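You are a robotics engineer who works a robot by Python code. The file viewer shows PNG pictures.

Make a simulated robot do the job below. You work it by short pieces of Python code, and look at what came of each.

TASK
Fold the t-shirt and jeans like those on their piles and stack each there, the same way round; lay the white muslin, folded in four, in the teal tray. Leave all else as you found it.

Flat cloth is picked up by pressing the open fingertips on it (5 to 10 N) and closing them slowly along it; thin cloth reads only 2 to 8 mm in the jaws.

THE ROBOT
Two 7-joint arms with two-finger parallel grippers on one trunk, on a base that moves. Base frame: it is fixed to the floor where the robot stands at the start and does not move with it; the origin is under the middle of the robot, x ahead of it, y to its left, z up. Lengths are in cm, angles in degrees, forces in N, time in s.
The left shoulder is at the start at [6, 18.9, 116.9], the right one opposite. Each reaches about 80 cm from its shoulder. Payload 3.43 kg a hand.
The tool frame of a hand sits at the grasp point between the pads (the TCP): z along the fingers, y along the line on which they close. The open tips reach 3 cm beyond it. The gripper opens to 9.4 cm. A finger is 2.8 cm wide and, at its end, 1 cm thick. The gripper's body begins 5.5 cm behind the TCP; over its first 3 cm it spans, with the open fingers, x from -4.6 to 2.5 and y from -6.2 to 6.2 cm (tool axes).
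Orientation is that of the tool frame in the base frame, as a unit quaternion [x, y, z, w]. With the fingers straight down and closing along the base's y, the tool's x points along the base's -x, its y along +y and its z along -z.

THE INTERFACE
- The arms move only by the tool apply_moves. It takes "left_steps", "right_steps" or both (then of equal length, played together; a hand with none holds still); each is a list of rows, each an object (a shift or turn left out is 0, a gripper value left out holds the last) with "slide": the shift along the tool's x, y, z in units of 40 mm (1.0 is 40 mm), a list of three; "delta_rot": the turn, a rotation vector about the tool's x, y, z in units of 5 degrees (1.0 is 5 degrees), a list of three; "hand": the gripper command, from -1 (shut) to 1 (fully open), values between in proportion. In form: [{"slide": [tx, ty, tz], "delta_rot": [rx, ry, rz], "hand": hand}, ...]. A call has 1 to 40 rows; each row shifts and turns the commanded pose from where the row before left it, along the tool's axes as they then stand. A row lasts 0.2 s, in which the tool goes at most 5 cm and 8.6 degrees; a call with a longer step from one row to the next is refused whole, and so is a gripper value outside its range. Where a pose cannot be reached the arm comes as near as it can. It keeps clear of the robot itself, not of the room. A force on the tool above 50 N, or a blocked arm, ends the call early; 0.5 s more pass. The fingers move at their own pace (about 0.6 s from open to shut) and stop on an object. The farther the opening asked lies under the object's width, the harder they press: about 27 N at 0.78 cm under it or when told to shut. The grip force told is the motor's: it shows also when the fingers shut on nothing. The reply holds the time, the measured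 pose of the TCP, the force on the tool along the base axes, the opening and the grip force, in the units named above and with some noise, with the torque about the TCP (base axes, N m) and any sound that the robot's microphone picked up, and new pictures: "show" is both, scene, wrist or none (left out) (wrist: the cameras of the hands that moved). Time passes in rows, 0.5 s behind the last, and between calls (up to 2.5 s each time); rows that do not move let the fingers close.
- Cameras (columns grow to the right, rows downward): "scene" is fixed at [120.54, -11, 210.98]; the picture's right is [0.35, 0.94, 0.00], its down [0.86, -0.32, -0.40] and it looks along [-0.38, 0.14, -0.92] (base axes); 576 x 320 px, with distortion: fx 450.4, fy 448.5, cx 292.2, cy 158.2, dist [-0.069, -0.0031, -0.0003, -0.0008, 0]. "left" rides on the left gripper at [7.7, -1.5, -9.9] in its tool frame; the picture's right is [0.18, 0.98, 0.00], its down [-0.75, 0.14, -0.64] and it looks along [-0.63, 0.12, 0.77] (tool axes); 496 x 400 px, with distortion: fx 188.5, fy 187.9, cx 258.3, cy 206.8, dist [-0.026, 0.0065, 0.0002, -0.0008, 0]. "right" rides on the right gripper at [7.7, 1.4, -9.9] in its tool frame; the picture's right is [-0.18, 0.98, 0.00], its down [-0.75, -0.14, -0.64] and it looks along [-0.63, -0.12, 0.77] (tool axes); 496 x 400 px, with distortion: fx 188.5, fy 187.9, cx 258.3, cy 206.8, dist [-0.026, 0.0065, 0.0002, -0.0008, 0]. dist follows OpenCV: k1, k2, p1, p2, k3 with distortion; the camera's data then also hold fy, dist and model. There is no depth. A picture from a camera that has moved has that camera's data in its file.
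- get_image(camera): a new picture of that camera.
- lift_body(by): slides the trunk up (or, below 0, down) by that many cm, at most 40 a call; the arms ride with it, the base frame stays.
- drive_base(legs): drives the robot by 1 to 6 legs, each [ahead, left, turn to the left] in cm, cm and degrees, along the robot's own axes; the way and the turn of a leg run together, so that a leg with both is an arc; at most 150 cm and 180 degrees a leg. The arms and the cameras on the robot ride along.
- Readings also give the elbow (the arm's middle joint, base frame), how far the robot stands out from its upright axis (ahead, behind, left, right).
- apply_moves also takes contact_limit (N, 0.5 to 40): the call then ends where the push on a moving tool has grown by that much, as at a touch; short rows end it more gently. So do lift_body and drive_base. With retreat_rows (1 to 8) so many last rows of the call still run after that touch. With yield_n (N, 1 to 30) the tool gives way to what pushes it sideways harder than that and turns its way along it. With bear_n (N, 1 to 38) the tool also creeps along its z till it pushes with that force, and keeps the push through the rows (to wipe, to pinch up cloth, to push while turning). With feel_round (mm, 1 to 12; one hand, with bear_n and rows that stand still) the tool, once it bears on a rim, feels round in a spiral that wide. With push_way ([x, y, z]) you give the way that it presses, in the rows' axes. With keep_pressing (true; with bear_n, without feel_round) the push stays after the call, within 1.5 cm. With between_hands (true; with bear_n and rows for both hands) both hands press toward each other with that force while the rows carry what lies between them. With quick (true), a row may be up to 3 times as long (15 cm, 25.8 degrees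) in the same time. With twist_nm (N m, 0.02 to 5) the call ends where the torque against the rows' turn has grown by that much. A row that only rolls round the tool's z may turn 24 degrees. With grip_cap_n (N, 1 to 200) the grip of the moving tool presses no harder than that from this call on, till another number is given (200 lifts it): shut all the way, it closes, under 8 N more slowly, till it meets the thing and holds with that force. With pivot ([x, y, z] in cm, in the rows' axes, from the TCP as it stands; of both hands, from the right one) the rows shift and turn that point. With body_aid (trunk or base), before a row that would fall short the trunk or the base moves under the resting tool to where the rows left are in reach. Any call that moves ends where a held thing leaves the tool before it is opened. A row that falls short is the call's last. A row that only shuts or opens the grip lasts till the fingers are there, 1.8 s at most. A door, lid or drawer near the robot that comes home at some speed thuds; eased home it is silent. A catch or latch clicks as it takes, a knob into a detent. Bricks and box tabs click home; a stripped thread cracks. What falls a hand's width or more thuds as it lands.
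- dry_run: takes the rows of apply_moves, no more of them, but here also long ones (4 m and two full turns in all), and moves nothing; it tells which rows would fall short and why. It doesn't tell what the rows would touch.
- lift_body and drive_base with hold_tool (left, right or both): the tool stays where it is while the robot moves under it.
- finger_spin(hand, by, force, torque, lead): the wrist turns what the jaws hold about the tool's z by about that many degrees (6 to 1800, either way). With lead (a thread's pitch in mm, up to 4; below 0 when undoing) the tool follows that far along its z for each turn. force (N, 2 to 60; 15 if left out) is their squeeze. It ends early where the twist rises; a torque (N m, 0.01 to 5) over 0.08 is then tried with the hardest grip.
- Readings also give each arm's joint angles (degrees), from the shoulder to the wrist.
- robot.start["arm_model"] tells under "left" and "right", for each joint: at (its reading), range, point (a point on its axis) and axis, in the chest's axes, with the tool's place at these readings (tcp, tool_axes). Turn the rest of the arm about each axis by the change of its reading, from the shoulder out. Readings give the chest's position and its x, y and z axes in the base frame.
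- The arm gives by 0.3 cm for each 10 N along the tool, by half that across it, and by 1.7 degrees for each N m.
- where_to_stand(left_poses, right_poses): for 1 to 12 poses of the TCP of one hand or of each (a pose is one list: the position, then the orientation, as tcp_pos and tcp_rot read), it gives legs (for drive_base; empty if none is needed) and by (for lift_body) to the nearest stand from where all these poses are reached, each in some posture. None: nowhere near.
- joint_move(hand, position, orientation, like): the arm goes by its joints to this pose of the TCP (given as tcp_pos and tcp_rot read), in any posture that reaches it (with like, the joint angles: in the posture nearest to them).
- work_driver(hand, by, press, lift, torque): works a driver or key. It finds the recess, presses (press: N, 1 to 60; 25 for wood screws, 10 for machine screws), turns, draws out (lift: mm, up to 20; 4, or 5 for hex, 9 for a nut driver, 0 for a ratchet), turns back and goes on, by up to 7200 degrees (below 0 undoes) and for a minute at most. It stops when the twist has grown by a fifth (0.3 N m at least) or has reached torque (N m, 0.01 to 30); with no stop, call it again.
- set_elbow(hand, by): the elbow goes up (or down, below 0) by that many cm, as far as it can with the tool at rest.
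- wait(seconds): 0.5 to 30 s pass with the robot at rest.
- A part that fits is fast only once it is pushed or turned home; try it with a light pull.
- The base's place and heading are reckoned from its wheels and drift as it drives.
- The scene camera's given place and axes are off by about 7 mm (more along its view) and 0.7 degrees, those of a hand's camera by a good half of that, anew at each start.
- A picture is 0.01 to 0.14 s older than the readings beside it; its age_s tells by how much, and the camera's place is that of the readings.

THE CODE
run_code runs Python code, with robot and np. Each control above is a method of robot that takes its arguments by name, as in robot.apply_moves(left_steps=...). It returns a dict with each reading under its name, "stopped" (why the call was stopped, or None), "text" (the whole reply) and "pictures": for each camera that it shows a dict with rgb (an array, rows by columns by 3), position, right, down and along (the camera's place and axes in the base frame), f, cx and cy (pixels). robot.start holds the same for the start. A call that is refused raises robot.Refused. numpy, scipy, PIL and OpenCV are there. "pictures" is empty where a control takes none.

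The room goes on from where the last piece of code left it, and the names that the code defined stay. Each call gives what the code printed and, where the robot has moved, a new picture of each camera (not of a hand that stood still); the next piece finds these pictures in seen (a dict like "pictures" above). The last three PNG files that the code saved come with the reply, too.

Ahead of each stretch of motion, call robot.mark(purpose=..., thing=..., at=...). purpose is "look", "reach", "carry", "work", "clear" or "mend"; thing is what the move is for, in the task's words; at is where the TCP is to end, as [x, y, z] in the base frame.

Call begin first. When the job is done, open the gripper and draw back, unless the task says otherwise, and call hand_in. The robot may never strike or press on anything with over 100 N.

Request:
begin()

```text
The code runs in /workdir/runs/start0.
time: 0.0
left_tcp_pos: [40.28, 29.48, 98.71]
left_tcp_rot: [-0.002, 1.0, -0.003, -0.003]
left_ft_force: [0.0, 0.0, 0.0]
left_moment: [0.0, 0.0, 0.0]
left_width: 9.41
left_gripper_force: 0.0
left_joint angles: [17.2, 21.7, 21.3, 106.7, 0.2, 30.7, -17.2]
left_elbow: [24.4, 24.6, 140.9]
right_tcp_pos: [34.18, -8.7, 92.81]
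right_tcp_rot: [-0.002, 1.0, 0.001, 0.003]
right_ft_force: [0.0, 0.0, 0.0]
right_moment: [0.0, 0.0, 0.0]
right_width: 9.41
right_gripper_force: 0.1
right_joint angles: [-19.9, 21.9, 28.6, 117.0, -0.2, 11.9, 19.9]
right_elbow: [25.22, -11.89, 139.09]
trunk travel left (down, up): [-74.1, 24.9]
robot x, y, heading: [0.01, -0.11, -0.1]
stands out: [46.0, 23.0, 36.0, 27.0]
chest position: [0.16, 0.09, 116.91]
chest axes: [[1.0, 0.0, -0.0015], [0.0, 1.0, -0.0006], [0.0015, 0.0006, 1.0]]
at 0 s; pictures: scene, right, left
```

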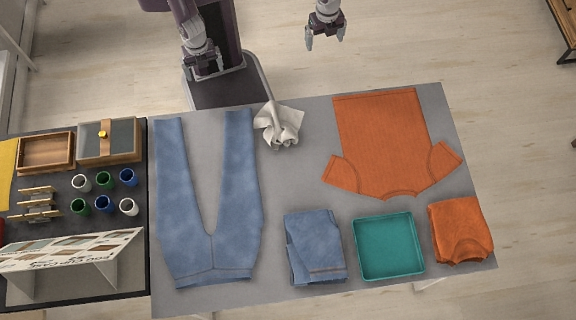

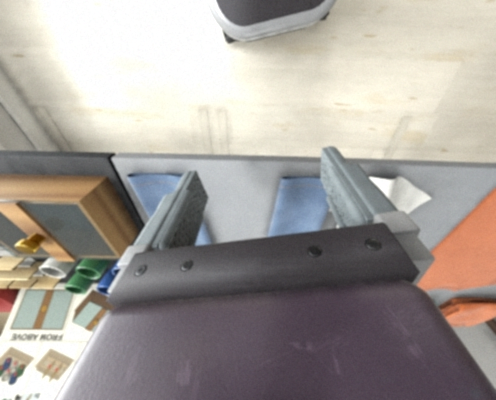

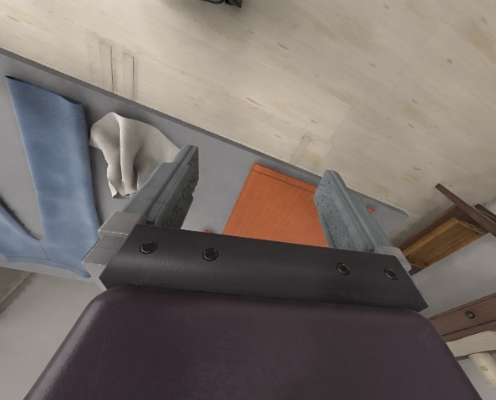

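```python
import cv2, json
from PIL import Image
print(robot.start.keys())
for k,v in robot.start['pictures'].items():
    print(k,{a:(b if a!='rgb' else b.shape) for a,b in v.items()})
print(robot.start['arm_model'])
ims=[robot.get_image(camera='scene') for i in range(8)]
print(ims[0].keys())
print(ims[0]['text'])
```

```text
dict_keys(['stopped', 'text', 'time', 'left_tcp_pos', 'left_tcp_rot', 'left_ft_force', 'left_moment', 'left_width', 'left_gripper_force', 'left_joint angles', 'left_elbow', 'right_tcp_pos', 'right_tcp_rot', 'right_ft_force', 'right_moment', 'right_width', 'right_gripper_force', 'right_joint angles', 'right_elbow', 'trunk travel left (down, up)', 'robot x, y, heading', 'stands out', 'chest position', 'chest axes', 'pictures', 'arm_model'])
scene {'position': array([120.54, -11.  , 210.98]), 'right': array([0.3524, 0.9358, 0.    ]), 'down': array([ 0.8572, -0.3228, -0.4012]), 'along': array([-0.3754,  0.1414, -0.916 ]), 'f': 450.4, 'cx': 292.2, 'cy': 158.2, 'fy': 448.5, 'dist': array([-0.069 , -0.0031, -0.0003, -0.0008,  0.    ]), 'model': 'radial', 'age_s': 0.024, 'rgb': (320, 576, 3)}
right {'position': array([ 26.46,  -7.3 , 102.76]), 'right': array([0.1812, 0.9834, 0.0029]), 'down': array([ 0.749 , -0.1399,  0.6476]), 'along': array([ 0.6373, -0.1152, -0.7619]), 'f': 188.5, 'cx': 258.3, 'cy': 206.8, 'fy': 187.9, 'dist': array([-0.026 ,  0.0065,  0.0002, -0.0008,  0.    ]), 'model': 'radial', 'age_s': 0.045, 'rgb': (400, 496, 3)}
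left {'position': array([ 32.65,  28.04, 108.74]), 'right': array([-0.187 ,  0.9823, -0.0035]), 'down': array([0.758 , 0.1466, 0.6355]), 'along': array([ 0.6248,  0.1162, -0.7721]), 'f': 188.5, 'cx': 258.3, 'cy': 206.8, 'fy': 187.9, 'dist': array([-0.026 ,  0.0065,  0.0002, -0.0008,  0.    ]), 'model': 'radial', 'age_s': 0.025, 'rgb': (400, 496, 3)}
{'left': {'at': [17.2, 21.69, 21.34, 106.68, 0.19, 30.71, -17.19], 'range': [[-129.0, 129.0], [-18.0, 155.0], [-26.0, 95.0], [2.0, 147.0], [-164.0, 164.0], [-115.0, 55.0], [-172.0, 172.0]], 'point': [[5.84, 18.81, -9.94], [5.83, 18.81, 0.06], [11.41, 20.53, 14.82], [24.17, 24.48, 24.08], [31.21, 26.66, 18.37], [40.09, 29.41, 2.51], [40.06, 29.39, -4.49]], 'axis': [[-0.0015, -0.0006, 1.0], [-0.2957, 0.9553, 0.0002], [-0.2957, 0.9553, 0.0002], [-0.2957, 0.9553, 0.0002], [-0.4832, -0.1497, 0.8626], [-0.2985, 0.9544, -0.0015], [0.0048, 0.0031, 1.0]], 'slides': [False, False, False, False, False, False, False], 'tcp': [40.0, 29.35, -17.99], 'tool_axes': [[-1.0, -0.0031, 0.0048], [-0.0031, 1.0, -0.0031], [-0.0048, -0.0031, -1.0]]}, 'right': {'at': [-19.88, 21.94, 28.59, 116.99, -0.18, 11.95, 19.89], 'range': [[-129.0, 129.0], [-18.0, 155.0], [-26.0, 95.0], [2.0, 147.0], [-164.0, 164.0], [-115.0, 55.0], [-172.0, 172.0]], 'point': [[5.84, -18.95, -9.96], [5.83, -18.96, 0.04], [11.38, -16.95, 14.77], [24.97, -12.04, 22.21], [29.93, -10.24, 14.52], [33.69, -8.88, -3.43], [33.77, -8.86, -10.43]], 'axis': [[0.0015, 0.0006, -1.0], [-0.3401, 0.9404, 0.0001], [-0.3401, 0.9404, 0.0001], [-0.3401, 0.9404, 0.0001], [0.2047, 0.0741, -0.976], [-0.343, 0.9393, -0.0006], [0.0105, 0.0032, -0.9999]], 'slides': [False, False, False, False, False, False, False], 'tcp': [33.91, -8.81, -23.93], 'tool_axes': [[-0.9999, -0.0029, -0.0105], [-0.0029, 1.0, 0.0032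], [0.0105, 0.0032, -0.9999]]}}
dict_keys(['stopped', 'text', 'taken', 'pictures'])
taken
at 0 s; pictures: none, as the robot has not moved
```

```python
def grab(cam,n=8):
    ps=[robot.get_image(camera=cam)['pictures'][cam] for i in range(n)]
    p=dict(ps[-1]); p['rgb']=np.mean([q['rgb'].astype(float) for q in ps],0).round().astype(np.uint8)
    return p
def save(a,name): Image.fromarray(a).save(name)
def zoom(p,x0,y0,x1,y1,s,name,gamma=1.0):
    a=p['rgb'][y0:y1,x0:x1]
    a=cv2.resize(a,None,fx=s,fy=s,interpolation=cv2.INTER_CUBIC)
    if gamma!=1: a=(255*(a/255.)**gamma).astype(np.uint8)
    save(a,name)
S0=grab('scene',16); L0=grab('left',6); R0=grab('right',6)
zoom(S0,120,60,520,320,4,'a.png',0.8)
zoom(S0,270,180,510,300,7,'b.png',0.8)
zoom(S0,235,85,325,165,10,'c.png',0.8)
```

```text
at 0 s; pictures: a.png, b.png, c.png
```

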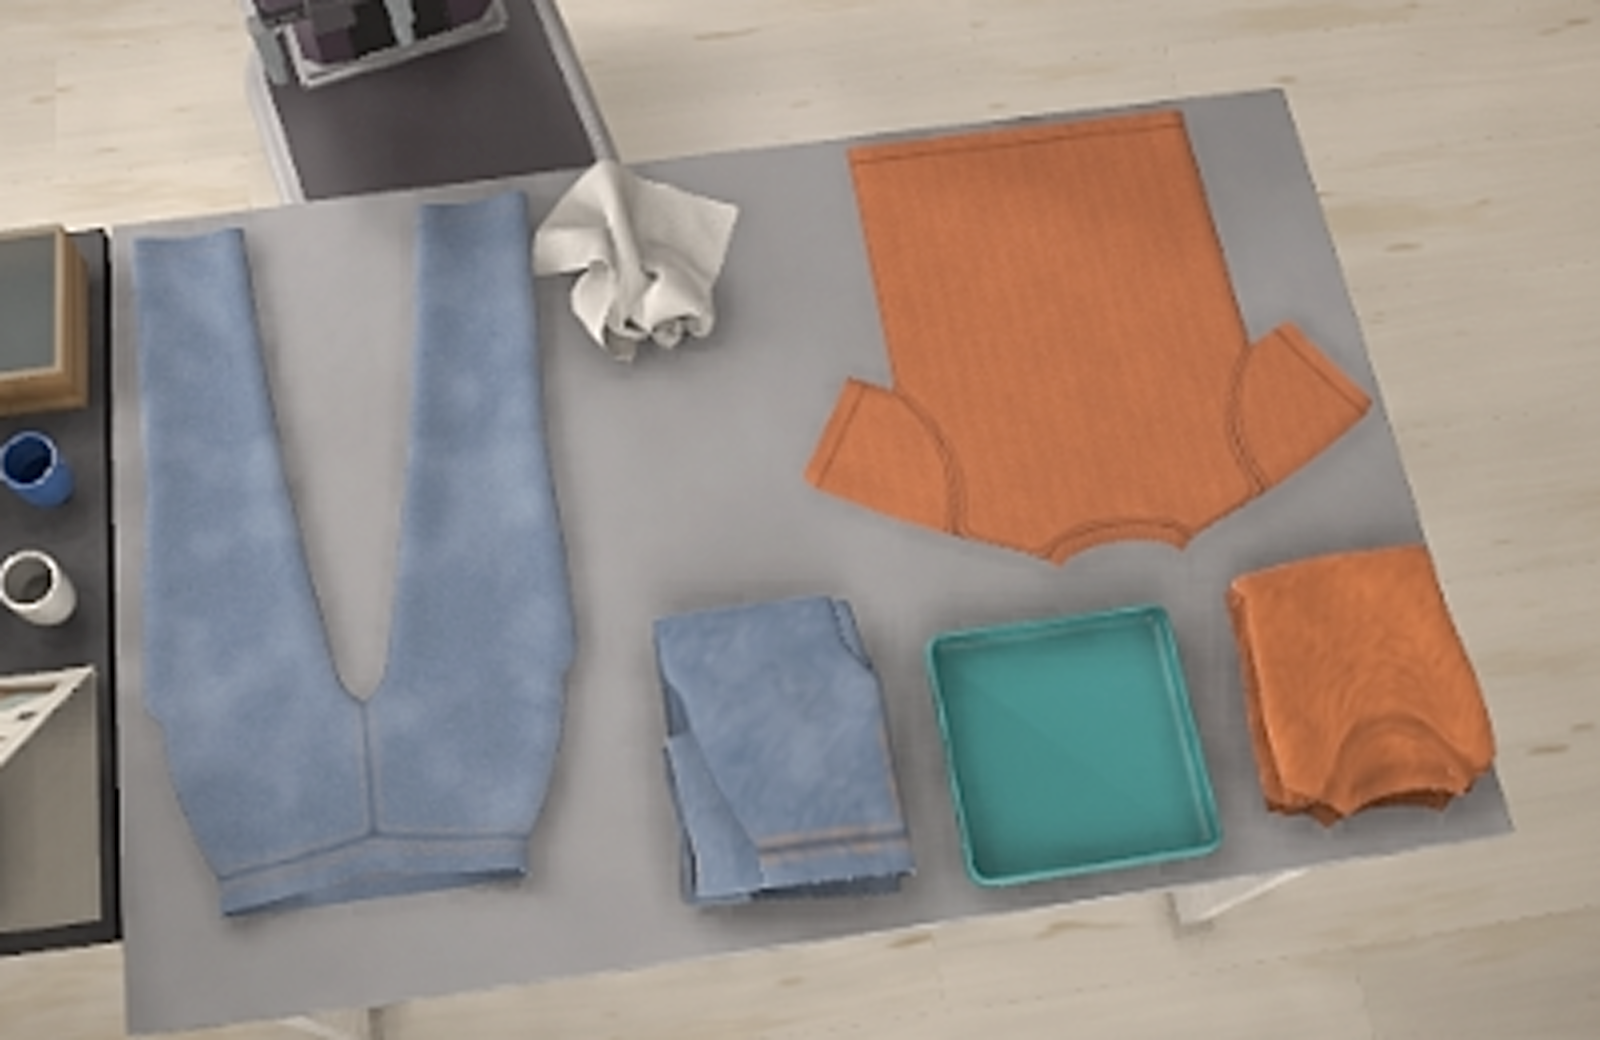

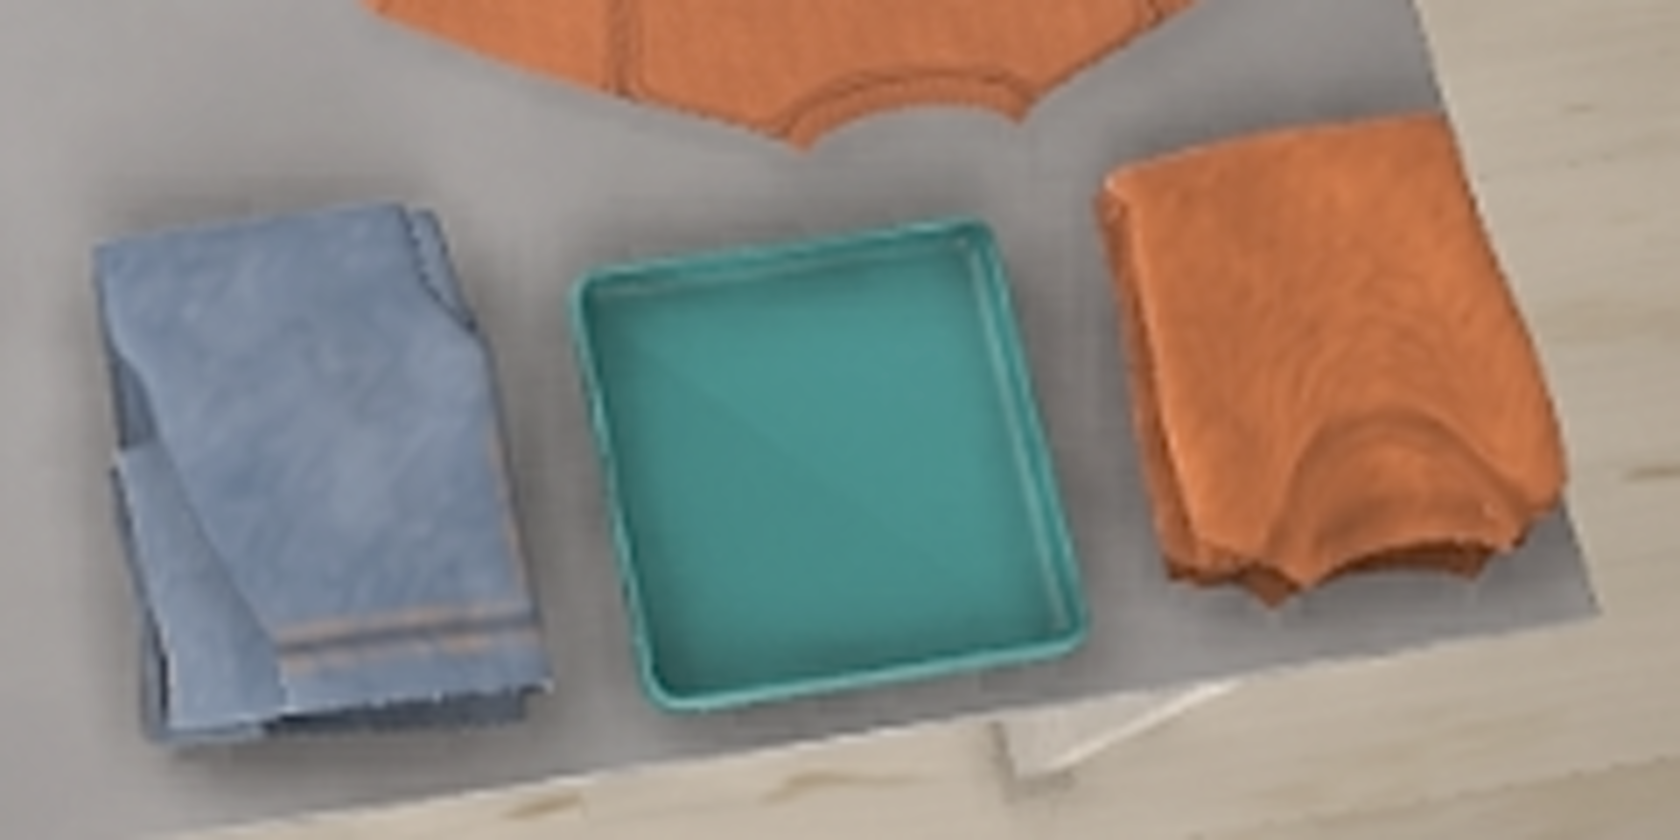

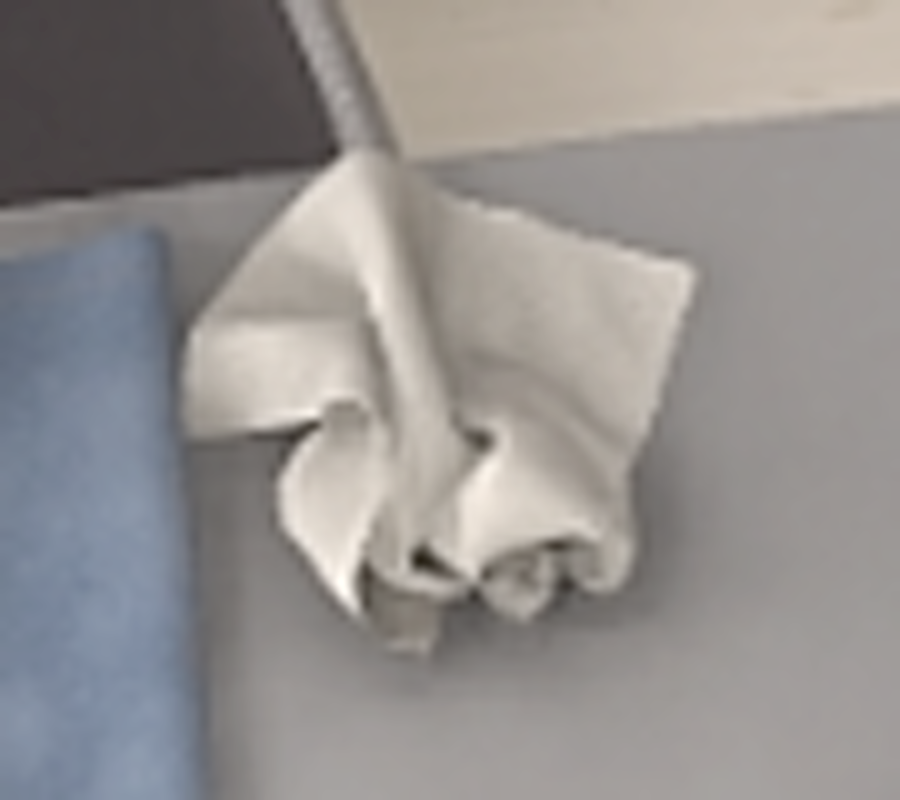

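```python
zoom(L0,0,40,496,300,3,'a.png',0.8)
zoom(R0,0,120,496,340,3,'b.png',1.0)
zoom(S0,0,60,240,320,4,'c.png',0.8)
def ray(p,u,v):
    K=np.array([[p['f'],0,p['cx']],[0,p['fy'],p['cy']],[0,0,1.]])
    x,y=cv2.undistortPointsIter(np.array([[[u,v]]],float),K,np.array(p['dist']),None,None,(3,50,1e-9))[0,0]
    d=x*np.array(p['right'])+y*np.array(p['down'])+np.array(p['along'])
    return np.array(p['position']),d/np.linalg.norm(d)
def onz(p,u,v,z):
    o,d=ray(p,u,v); return o+d*(z-o[2])/d[2]
def proj(p,P):
    P=np.atleast_2d(np.array(P,float))-p['position']
    c=np.stack([P@p['right'],P@p['down'],P@p['along']],1)
    x=c[:,0]/c[:,2]; y=c[:,1]/c[:,2]; k1,k2,p1,p2,k3=p['dist']; r=x*x+y*y
    g=1+k1*r+k2*r*r+k3*r**3
    xd=x*g+2*p1*x*y+p2*(r+2*x*x); yd=y*g+p1*(r+2*y*y)+2*p2*x*y
    u=xd*p['f']+p['cx']; v=yd*p['fy']+p['cy']
    u[c[:,2]<0.1]=-1e3
    return np.stack([u,v],1)
def tri(*obs):
    A=np.zeros((3,3)); b=np.zeros(3); rs=[]
    for p,u,v in obs:
        o,d=ray(p,u,v); M=np.eye(3)-np.outer(d,d); A+=M; b+=M@o; rs.append((o,M))
    X=np.linalg.solve(A,b)
    return X.round(2),[round(float(np.linalg.norm(M@(X-o))),2) for o,M in rs]
```

```text
at 0 s; pictures: a.png, b.png, c.png
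```

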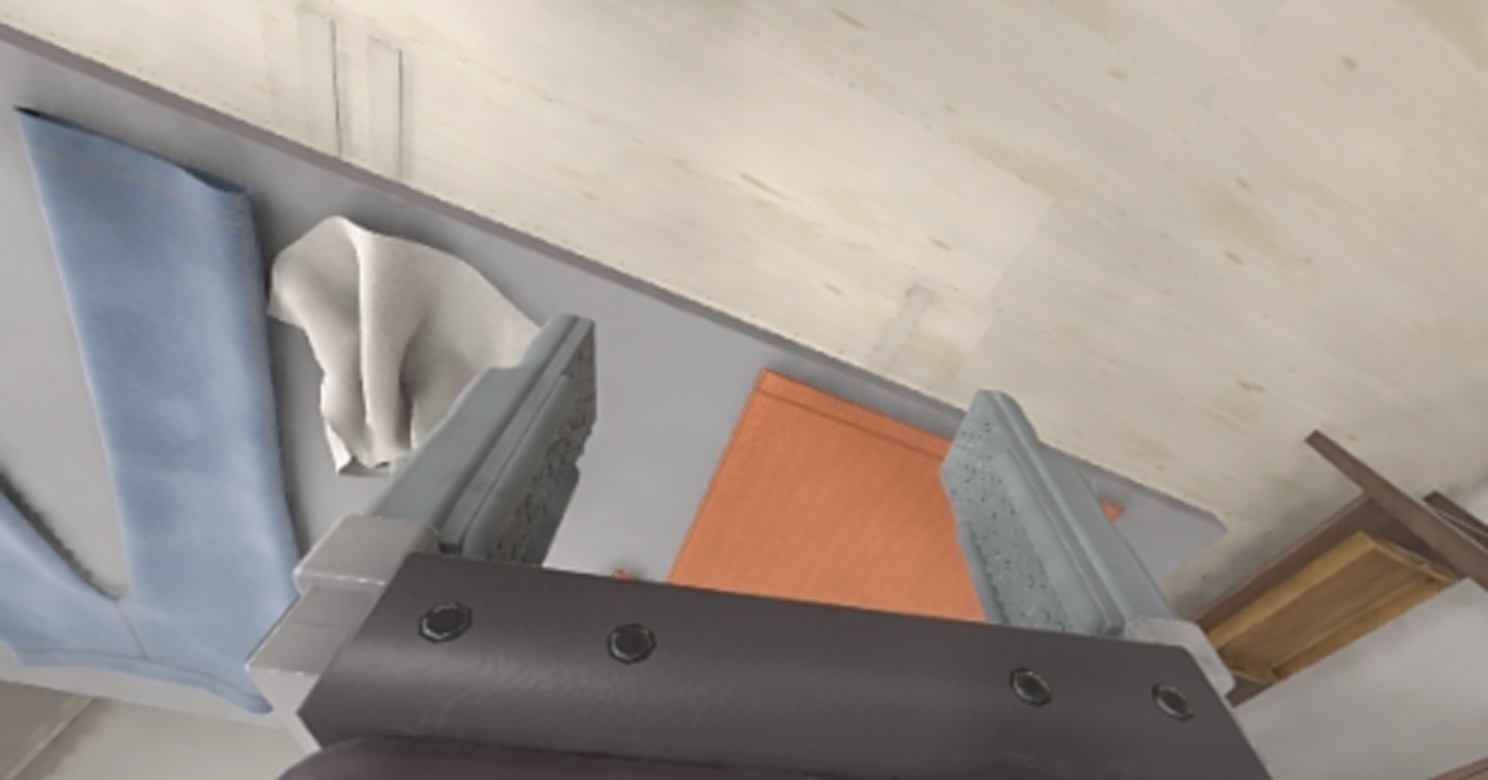

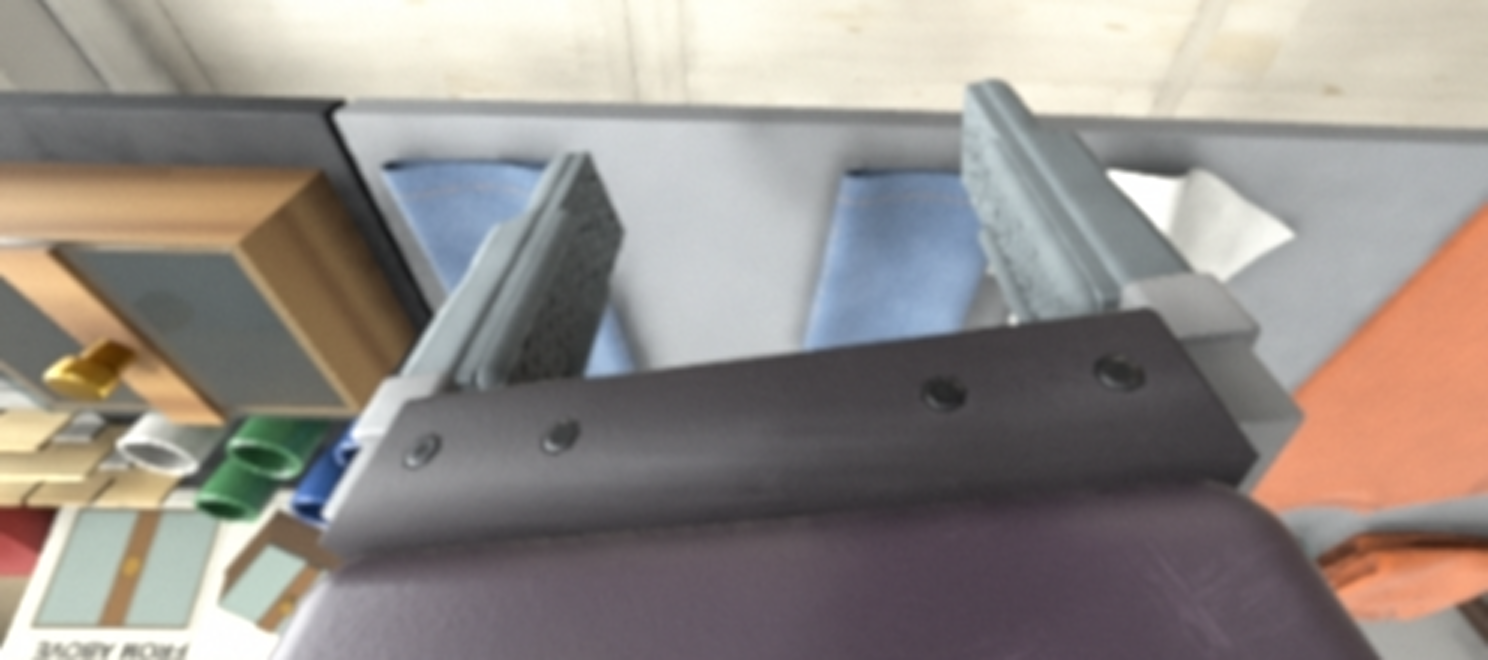

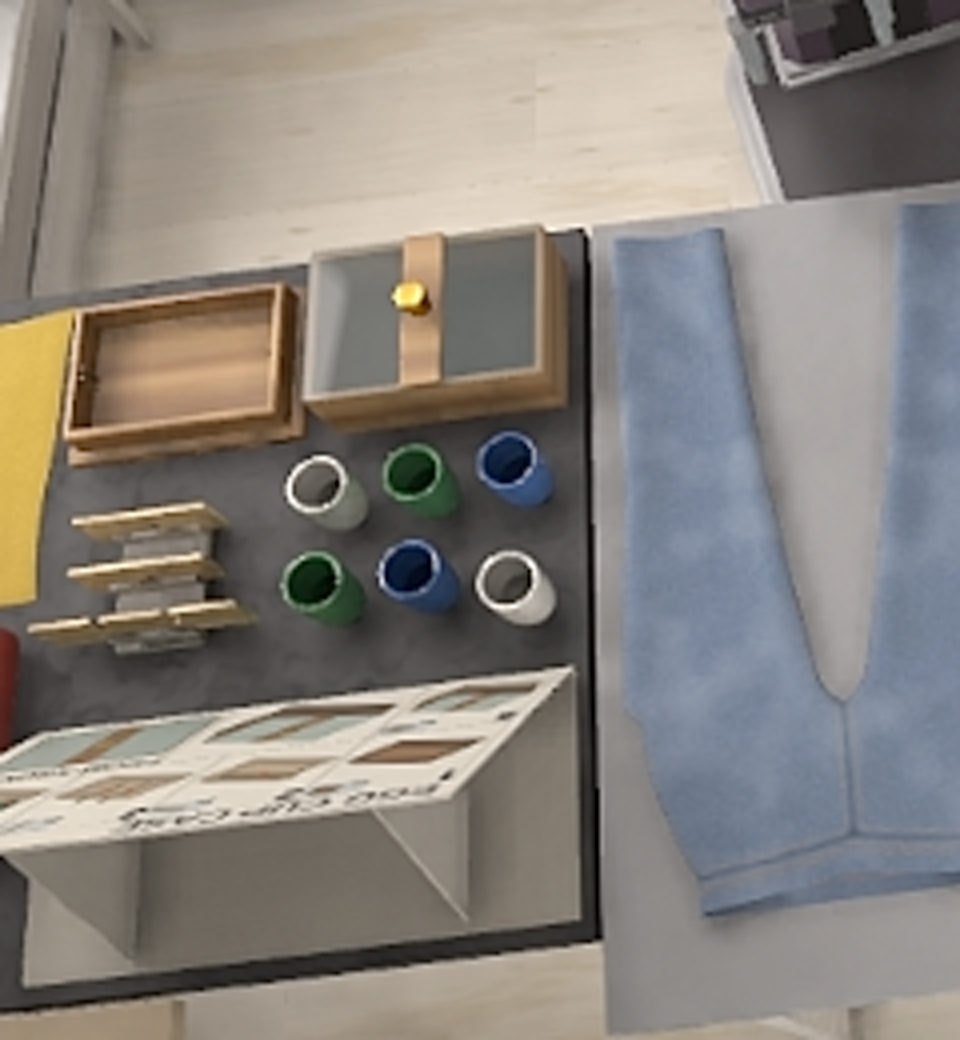

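```python
def Z(p,x0,y0,s): return lambda X,Y:(p,x0+(X+.5)/s-.5,y0+(Y+.5)/s-.5)
s=Z(S0,120,60,4); l=Z(L0,0,40,3); r=Z(R0,0,120,3)
print('shirt hem corner',tri(s(848,150),l(763,369)))
print('shirt hem corner2',tri(s(1181,111),l(1125,507)))
print('jeans cuff in',tri(s(419,207),l(19,109),r(845,175)))
print('jeans cuff out',tri(s(526,193),l(248,192)))
print('jeans cuff R',tri(s(135,240),r(383,166)))
print('crotch',tri(s(362,702),l(120,599)))
print('table c',tri(s(1282,89),l(1226,530)))
print('table c',tri(s(111,230),r(333,112)))
print('muslin',tri(s(739,206),r(1297,235)))
print('muslin',tri(s(604,160),l(340,215),r(1198,168)))
```

```text
shirt hem corner (array([48.49, 30.42, 76.57]), [0.32, 0.32])
shirt hem corner2 (array([54.87, 59.96, 75.7 ]), [0.38, 0.38])
jeans cuff in (array([41.67, -6.1 , 77.87]), [0.28, 0.46, 0.62])
jeans cuff out (array([43.21,  3.07, 77.46]), [0.1, 0.1])
jeans cuff R (array([ 36.86, -28.97,  78.77]), [0.22, 0.22])
crotch (array([ 80.81, -22.48,  76.49]), [0.24, 0.24])
table c (array([55.76, 69.94, 75.28]), [0.34, 0.34])
table c (array([ 34.28, -30.86,  77.3 ]), [0.25, 0.25])
muslin (array([51.14, 19.3 , 77.48]), [0.39, 0.39])
muslin (array([43.25,  9.62, 79.99]), [0.83, 0.93, 0.2])
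at 0 s; pictures: none, as the robot has not moved
```

```python
ZT=76.
cs=[onz(*s(X,Y),ZT) for X,Y in [(111,230),(1282,89),(1515,829),(127,1034)]]
print(np.round(cs,1))
for i in range(4):
    d=cs[(i+1)%4]-cs[i]; print(np.linalg.norm(d),np.degrees(np.arctan2(d[1],d[0])))
```

```text
[[ 33.2 -31.2  76. ]
 [ 55.9  69.9  76. ]
 [120.7  55.3  76. ]
 [ 98.1 -45.7  76. ]]
103.6223605399427 77.37537690876965
66.46333812095753 -12.619480620632304
103.54153580405891 -102.64158568697195
66.43274075504348 167.45023402516
at 0 s; pictures: none, as the robot has not moved
```

```python
from scipy.spatial.transform import Rotation as Rot, Slerp
TH=np.radians(-12.6)
RT=Rot.from_euler('z',TH)
def T2B(p): return RT.apply(np.array(p,float))
def B2T(p): return RT.inv().apply(np.array(p,float))
def top(p,u0,u1,v0,v1,sc,name=None,z=None,grid=5,gamma=0.8,marks=()):
    z=ZT if z is None else z
    H=int((u1-u0)*sc); W=int((v1-v0)*sc)
    uu,vv=np.meshgrid(u1-(np.arange(H)+.5)/sc, v1-(np.arange(W)+.5)/sc,indexing='ij')
    P=T2B(np.stack([uu.ravel(),vv.ravel(),np.full(uu.size,z)],1))
    m=proj(p,P).reshape(H,W,2).astype(np.float32)
    a=cv2.remap(p['rgb'],m[...,0],m[...,1],cv2.INTER_CUBIC)
    a=(255*(a/255.)**gamma).astype(np.uint8)
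    if grid:
        b=a.copy()
        for u in range(int(np.ceil(u0/grid))*grid,int(u1)+1,grid):
            y=int((u1-u)*sc); cv2.line(b,(0,y),(W,y),(255,255,0),1)
        for v in range(int(np.ceil(v0/grid))*grid,int(v1)+1,grid):
            x=int((v1-v)*sc); cv2.line(b,(x,0),(x,H),(255,255,0),1)
        a=cv2.addWeighted(a,.75,b,.25,0)
        for u in range(int(np.ceil(u0/grid))*grid,int(u1)+1,grid):
            cv2.putText(a,str(u),(2,int((u1-u)*sc)+4),0,0.45,(0,0,0),1,cv2.LINE_AA)
        for v in range(int(np.ceil(v0/grid))*grid,int(v1)+1,grid):
            cv2.putText(a,str(v),(int((v1-v)*sc)-9,12),0,0.45,(0,0,0),1,cv2.LINE_AA)
    for u,v in marks: cv2.circle(a,(int((v1-v)*sc),int((u1-u)*sc)),4,(255,0,0),1,cv2.LINE_AA)
    if name: save(a,name)
    return a
print(B2T(cs).round(1))
top(S0,35,110,-35,85,13,'a.png');
top(S0,78,108,15,85,22,'b.png',z=79,grid=0);
```

```text
[[ 39.2 -23.2  76. ]
 [ 39.3  80.4  76. ]
 [105.8  80.4  76. ]
 [105.7 -23.2  76. ]]
at 0 s; pictures: a.png, b.png
```

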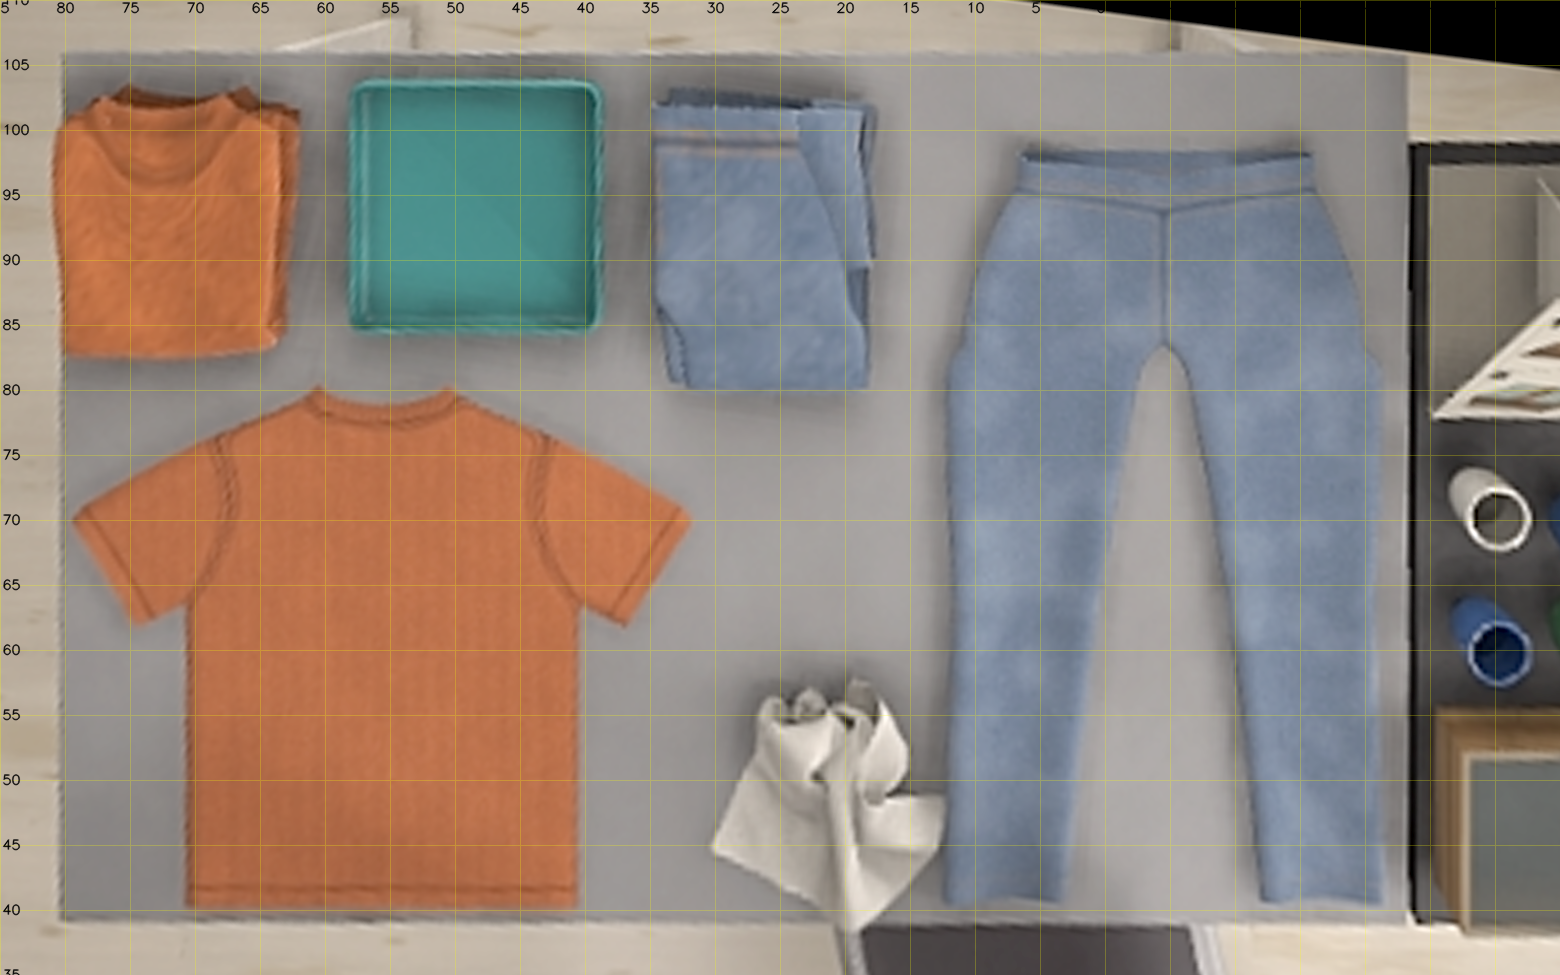

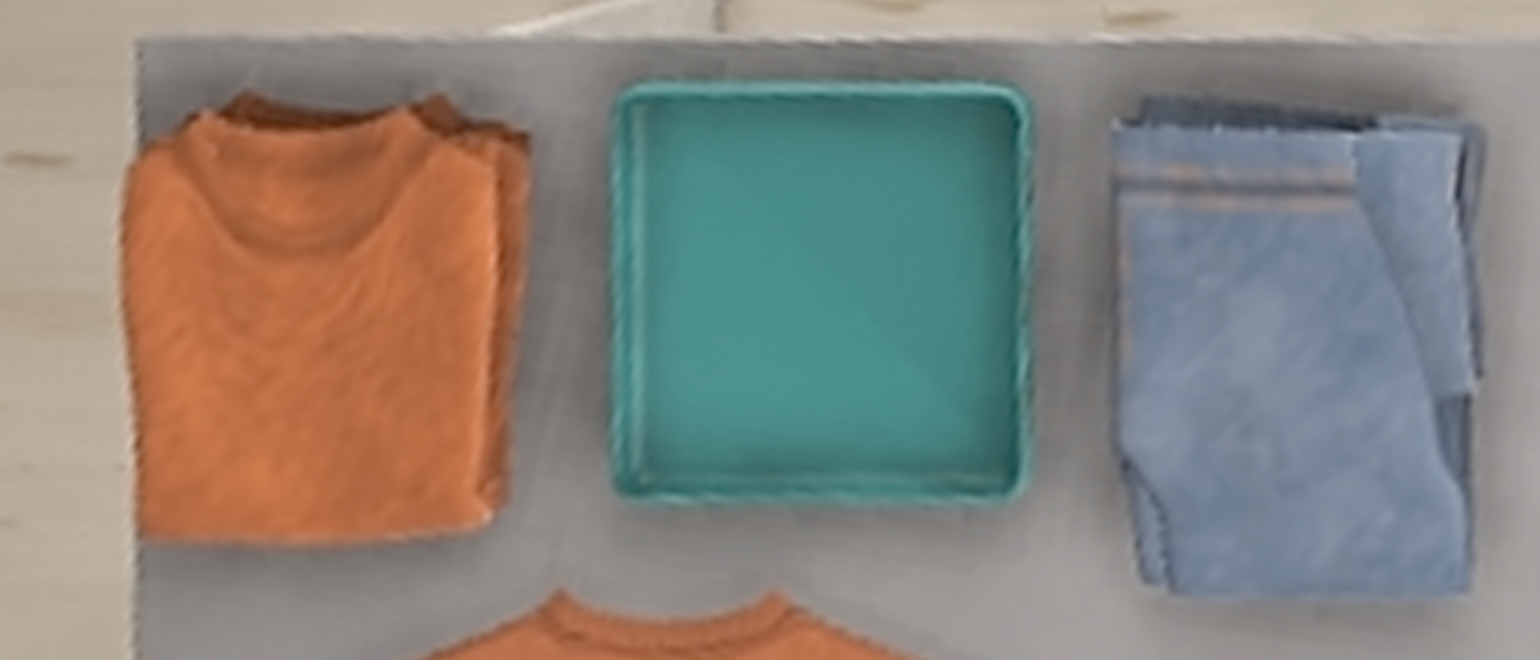

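```python
zoom(S0,120,0,380,130,6,'a.png',0.6)
zoom(S0,150,250,510,320,4,'b.png',1.0)
a=np.vstack([R0['rgb'][:160],L0['rgb'][:160]]); save(cv2.resize(a,None,fx=3,fy=3,interpolation=cv2.INTER_CUBIC),'c.png')
def Q(yaw=0,tilt=0,roll=0):
    # tool orientation in table frame; tilt>0: fingers lean away (tips forward along the hand's heading)
    return Rot.from_euler('z',yaw,degrees=True)*Rot.from_euler('y',-tilt,degrees=True)*Rot.from_euler('x',roll,degrees=True)*Rot.from_quat([0,1,0,0])
def pose(p,R): return list(T2B(p))+list((RT*R).as_quat())
for tilt in (0,20,35):
    r_=robot.where_to_stand(left_poses=[pose([92,71,86],Q(0,tilt))]); print(tilt,r_['text'])
```

```text
0 legs: [[52.5, 30.0, 0.0]]
by: 0.0
20 legs: [[45.0, 30.0, 0.0]]
by: -10.0
35 legs: [[45.0, 22.5, 0.0]]
by: 0.0
at 0 s; pictures: scene, a.png, b.png, c.png
```

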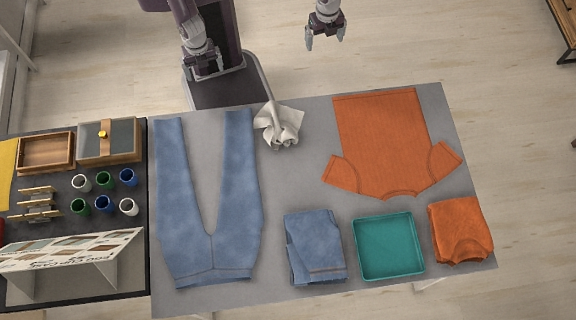

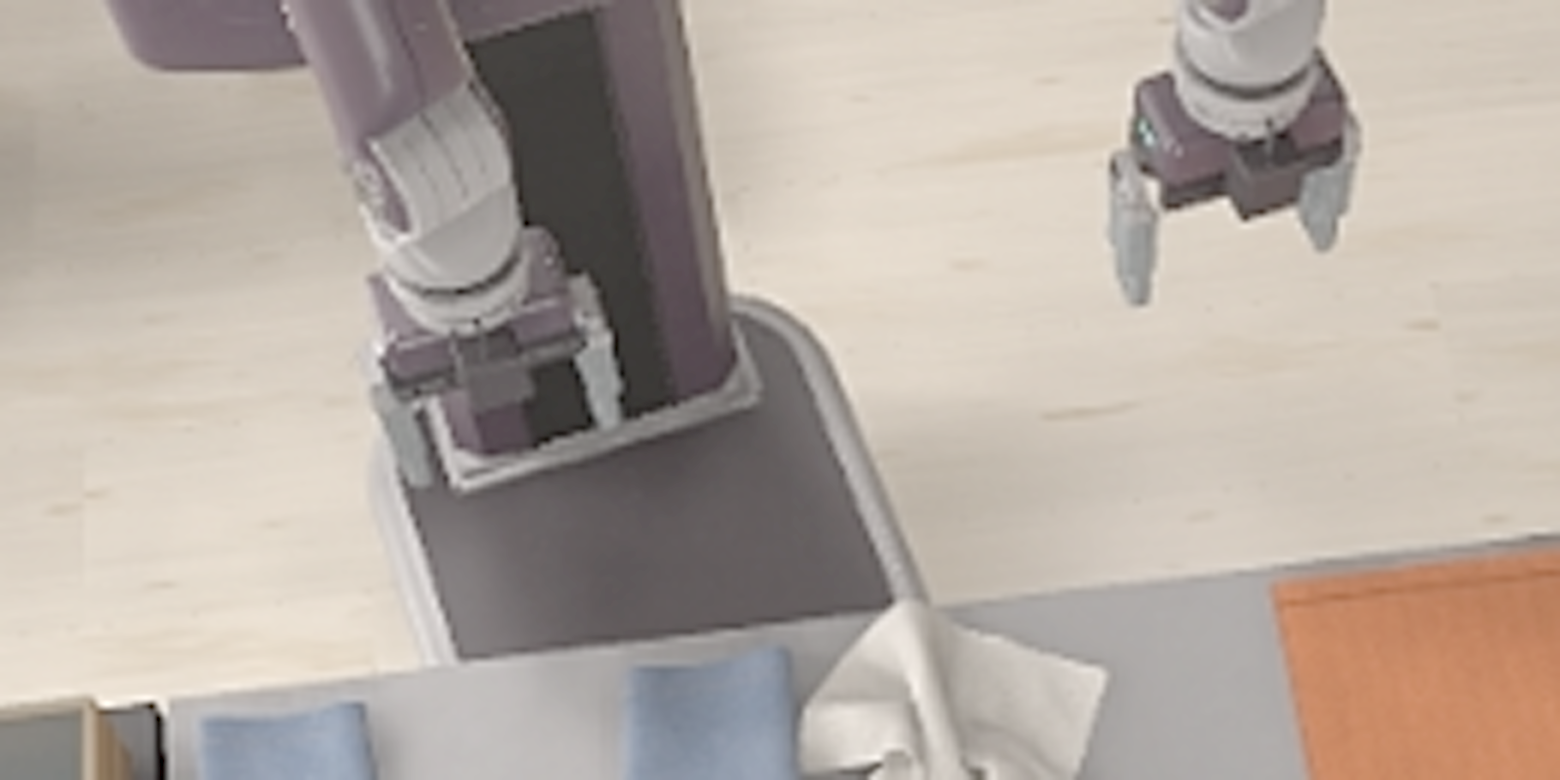

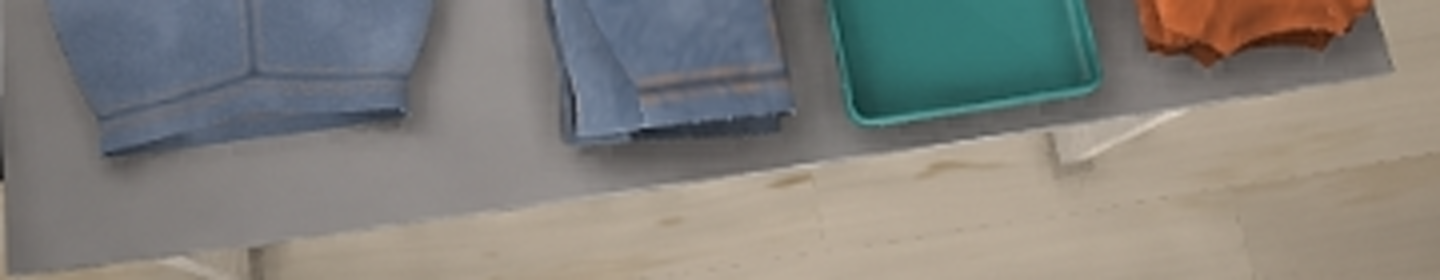

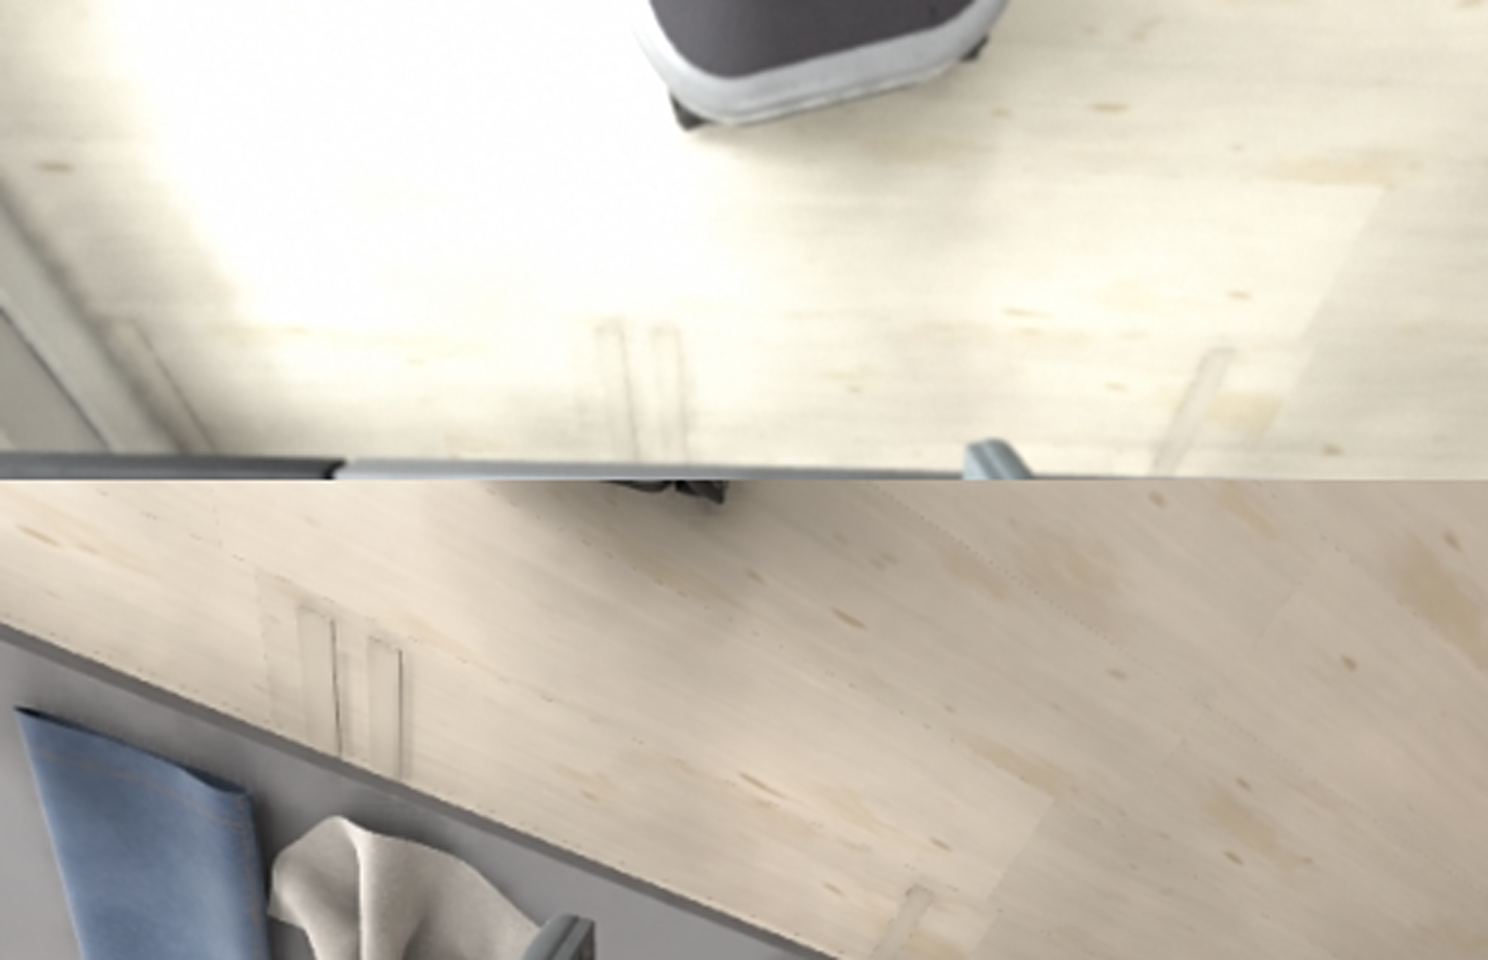

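```python
r2=Z(R0,0,0,3); l2=Z(L0,0,-160,3); s2=Z(S0,120,0,6); s3=Z(S0,150,250,4)
for nm,a,b in [('foot A',r2(610,322),l2(318,610)),('foot B',r2(666,326),l2(386,642)),('foot C',r2(1217,350),l2(921,889))]:
    X,e=tri(a,b); print(nm,B2T(X).round(1),e,B2T(onz(*a,2)).round(1),B2T(onz(*b,2)).round(1))
print('far legs',B2T(onz(*s3(1070,165),2)).round(1),B2T(onz(*s3(245,275),2)).round(1))
for z in (0,10,20,25,30):
    print(z,'base front',onz(*r2(690,128),z).round(1),onz(*r2(740,122),z).round(1),onz(*r2(975,58),z).round(1),'col',onz(*s2(460,490),z).round(1),onz(*s2(757,400),z).round(1),'side',onz(*s2(925,595),z).round(1),onz(*s2(425,660),z).round(1))
for z in (95,100,105,110): print('chest',z,onz(*s2(145,68),z).round(1),onz(*s2(300,66),z).round(1),onz(*s2(470,42),z).round(1),onz(*s2(595,8),z).round(1))
```

```text
foot A [ 48.2 -25.9   6.3] [0.92, 0.92] [ 50.1 -27.1   2. ] [ 48.2 -28.2   2. ]
foot B [ 48.5 -17.3   6. ] [1.02, 1.02] [ 50.4 -18.    2. ] [ 48.3 -19.1   2. ]
foot C [48.8 72.8  3.9] [0.92, 0.92] [50.1 74.3  2. ] [48.2 73.4  2. ]
far legs [102.6  75.2   2. ] [101.3 -18.1   2. ]
0 base front [ 22.  -18.2   0. ] [ 22.7 -11.3   0. ] [21.9 20.4  0. ] col [-28.6 -11.8   0. ] [-28.3  17.1   0. ] side [-2.6 24.7  0. ] [-12.1 -19.6   0. ]
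10 base front [ 22.5 -17.1  10. ] [ 23.  -10.9  10. ] [22.3 17.7 10. ] col [-21.5 -11.8  10. ] [-21.3  15.8  10. ] side [ 3.2 23.  10. ] [ -5.9 -19.2  10. ]
20 base front [ 22.9 -16.1  20. ] [ 23.4 -10.5  20. ] [22.8 15.  20. ] col [-14.4 -11.7  20. ] [-14.2  14.4  20. ] side [ 9.1 21.3 20. ] [  0.4 -18.8  20. ]
25 base front [ 23.1 -15.5  25. ] [ 23.6 -10.3  25. ] [23.  13.6 25. ] col [-10.9 -11.7  25. ] [-10.7  13.8  25. ] side [12.  20.4 25. ] [  3.6 -18.6  25. ]
30 base front [ 23.3 -15.   30. ] [ 23.8 -10.1  30. ] [23.2 12.3 30. ] col [ -7.4 -11.7  30. ] [-7.2 13.1 30. ] side [14.9 19.6 30. ] [  6.7 -18.4  30. ]
chest 95 [  5.1 -20.5  95. ] [  8.2 -12.3  95. ] [ 9.9 -3.  95. ] [10.1  4.2 95. ]
chest 100 [ 10.  -20.1 100. ] [ 13.  -12.3 100. ] [ 14.7  -3.3 100. ] [ 14.8   3.6 100. ]
chest 105 [ 15.  -19.7 105. ] [ 17.8 -12.2 105. ] [ 19.5  -3.7 105. ] [ 19.6   2.9 105. ]
chest 110 [ 20.  -19.3 110. ] [ 22.7 -12.1 110. ] [ 24.2  -4.  110. ] [ 24.4   2.3 110. ]
at 0 s; pictures: none, as the robot has not moved
```

```python
ST=dict(robot.start)
def upd(r):
    for k,v in r.items():
        if k not in('pictures','text'): ST[k]=v
    return r
# told base frame -> table frame:  p_T = RT^-1 (p_B) + OFF[hand]
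OFF={'left':np.zeros(3),'right':np.zeros(3)}
DYAW=[0.0]
def RTh(): return RT*Rot.from_euler('z',-DYAW[0],degrees=True)
def toB(h,p): return RTh().apply(np.array(p,float)-OFF[h])
def toT(h,p): return RTh().inv().apply(np.array(p,float))+OFF[h]
def cur(h): return toT(h,ST[h+'_tcp_pos']), RTh().inv()*Rot.from_quat(ST[h+'_tcp_rot'])
def tip(h):
    p,R=cur(h); return p+R.apply([0,0,3.])
def W(w): return float(np.clip(w/9.4*2-1,-1,1))
def rows_from(p0,R0,path):
    rows=[]
    for p,R,w in path:
        row={'slide':[float(x) for x in R0.inv().apply(p-p0)/4.],'delta_rot':[float(x) for x in np.degrees((R0.inv()*R).as_rotvec())/5.]}
        if w is not None: row['hand']=W(w)
        rows.append(row); p0,R0=p,R
    return rows
def TP(t,R,w=None): return (np.array(t,float)-R.apply([0,0,3.]),R,w)   # waypoint given by the fingertips
def virt(stand):
    # map table-frame poses for an imagined stand (u,v,heading,lift) to the present stand
    x,y,hd=ST['robot x, y, heading']; b=toT('left',[x,y,0]); hd=hd-np.degrees(TH)+DYAW[0]
    Rr=Rot.from_euler('z',hd-stand[2],degrees=True)
    return lambda p,R,w=None:(Rr.apply(p-np.array([stand[0],stand[1],stand[3]]))+np.array([b[0],b[1],0]),Rr*R,w)
def dry(L=None,R=None,stand=None):
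    f=virt(stand) if stand else (lambda *a:a)
    kw={}
    if L: kw['left_steps']=rows_from(*cur('left'),[f(*a) for a in L])
    if R: kw['right_steps']=rows_from(*cur('right'),[f(*a) for a in R])
    return robot.dry_run(**kw)['text']
# roll>0 : fingers point to +v (left)
print(Q(0,0,30).apply([0,0,1]),Q(0,20,0).apply([0,0,1]))
def foldpath(u,v0,vf,R0,R1,n=6,hs=0.8):
    r_=abs(v0-vf); sg=np.sign(v0-vf); out=[]
    sl=Slerp([0,1],Rot.concatenate([R0,R1]))
    for k in np.linspace(0,1,n):
        out.append(TP([u,vf+sg*r_*np.cos(np.pi*k),76+hs*r_*np.sin(np.pi*k)+1.0*k],sl(k)))
    return out
for stand in [(14,56,0,0),(18,56,0,0),(21,56,0,0)]:
    near=foldpath(42,69,63.6,Q(0,0,0),Q(0,0,35)); far=foldpath(69.5,77,63.6,Q(0,15,0),Q(0,15,35))
    print(stand,'A',dry(far,near,stand)); print(stand,'B',dry(near,far,stand))
```

```text
[ 0.         0.5       -0.8660254] [ 0.34202014  0.         -0.93969262]
(14, 56, 0, 0) A left hand would fall short: row 5, 6 (row 5: joint 6 at its end (1 is at the shoulder); short by 2.6 cm and 2.0 degrees; no clear posture reaches the last pose from here; it does with the base 0.0 cm ahead and -10.0 to the left and the trunk moved by -15.0; it does with the tool turned by [-29.0, 0.0, -8.0] degrees about the base axes; with body_aid the robot looks for a place from which the rows are in reach)
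(14, 56, 0, 0) B right hand would fall short: row 1 (row 1: joint 6 at its end (1 is at the shoulder); short by 2.3 cm and 1.0 degrees; another posture of the arm reaches the last pose; with body_aid the robot looks for a place from which the rows are in reach)
(18, 56, 0, 0) A left hand would fall short: row 6 (row 6: the arm is stretched; short by 0.7 cm and 1.0 degrees; no clear posture reaches the last pose from here; it does with the base 0.0 cm ahead and -10.0 to the left and the trunk moved by -15.0; with body_aid the robot looks for a place from which the rows are in reach)
(18, 56, 0, 0) B left hand would fall short: row 2 (row 2: the arm would meet the other arm; short by 3.1 cm and 7.0 degrees; the last pose is in reach with the trunk moved by -25.0 cm; with body_aid the robot looks for a place from which the rows are in reach)
right hand would fall short: row 3 (row 3: the arm would meet the other arm; short by 1.1 cm and 1.0 degrees; another posture of the arm reaches the last pose; with body_aid the robot looks for a place from which the rows are in reach)
(21, 56, 0, 0) A left hand would fall short: row 6 (row 6: the arm would meet the other arm; short by 4.8 cm and 5.0 degrees; no clear posture reaches the last pose from here; it does with the base -7.1 cm ahead and -7.1 to the left and the trunk moved by -15.0; with body_aid the robot looks for a place from which the rows are in reach)
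(21, 56, 0, 0) B every row is in reach
at 0 s; pictures: scene
```

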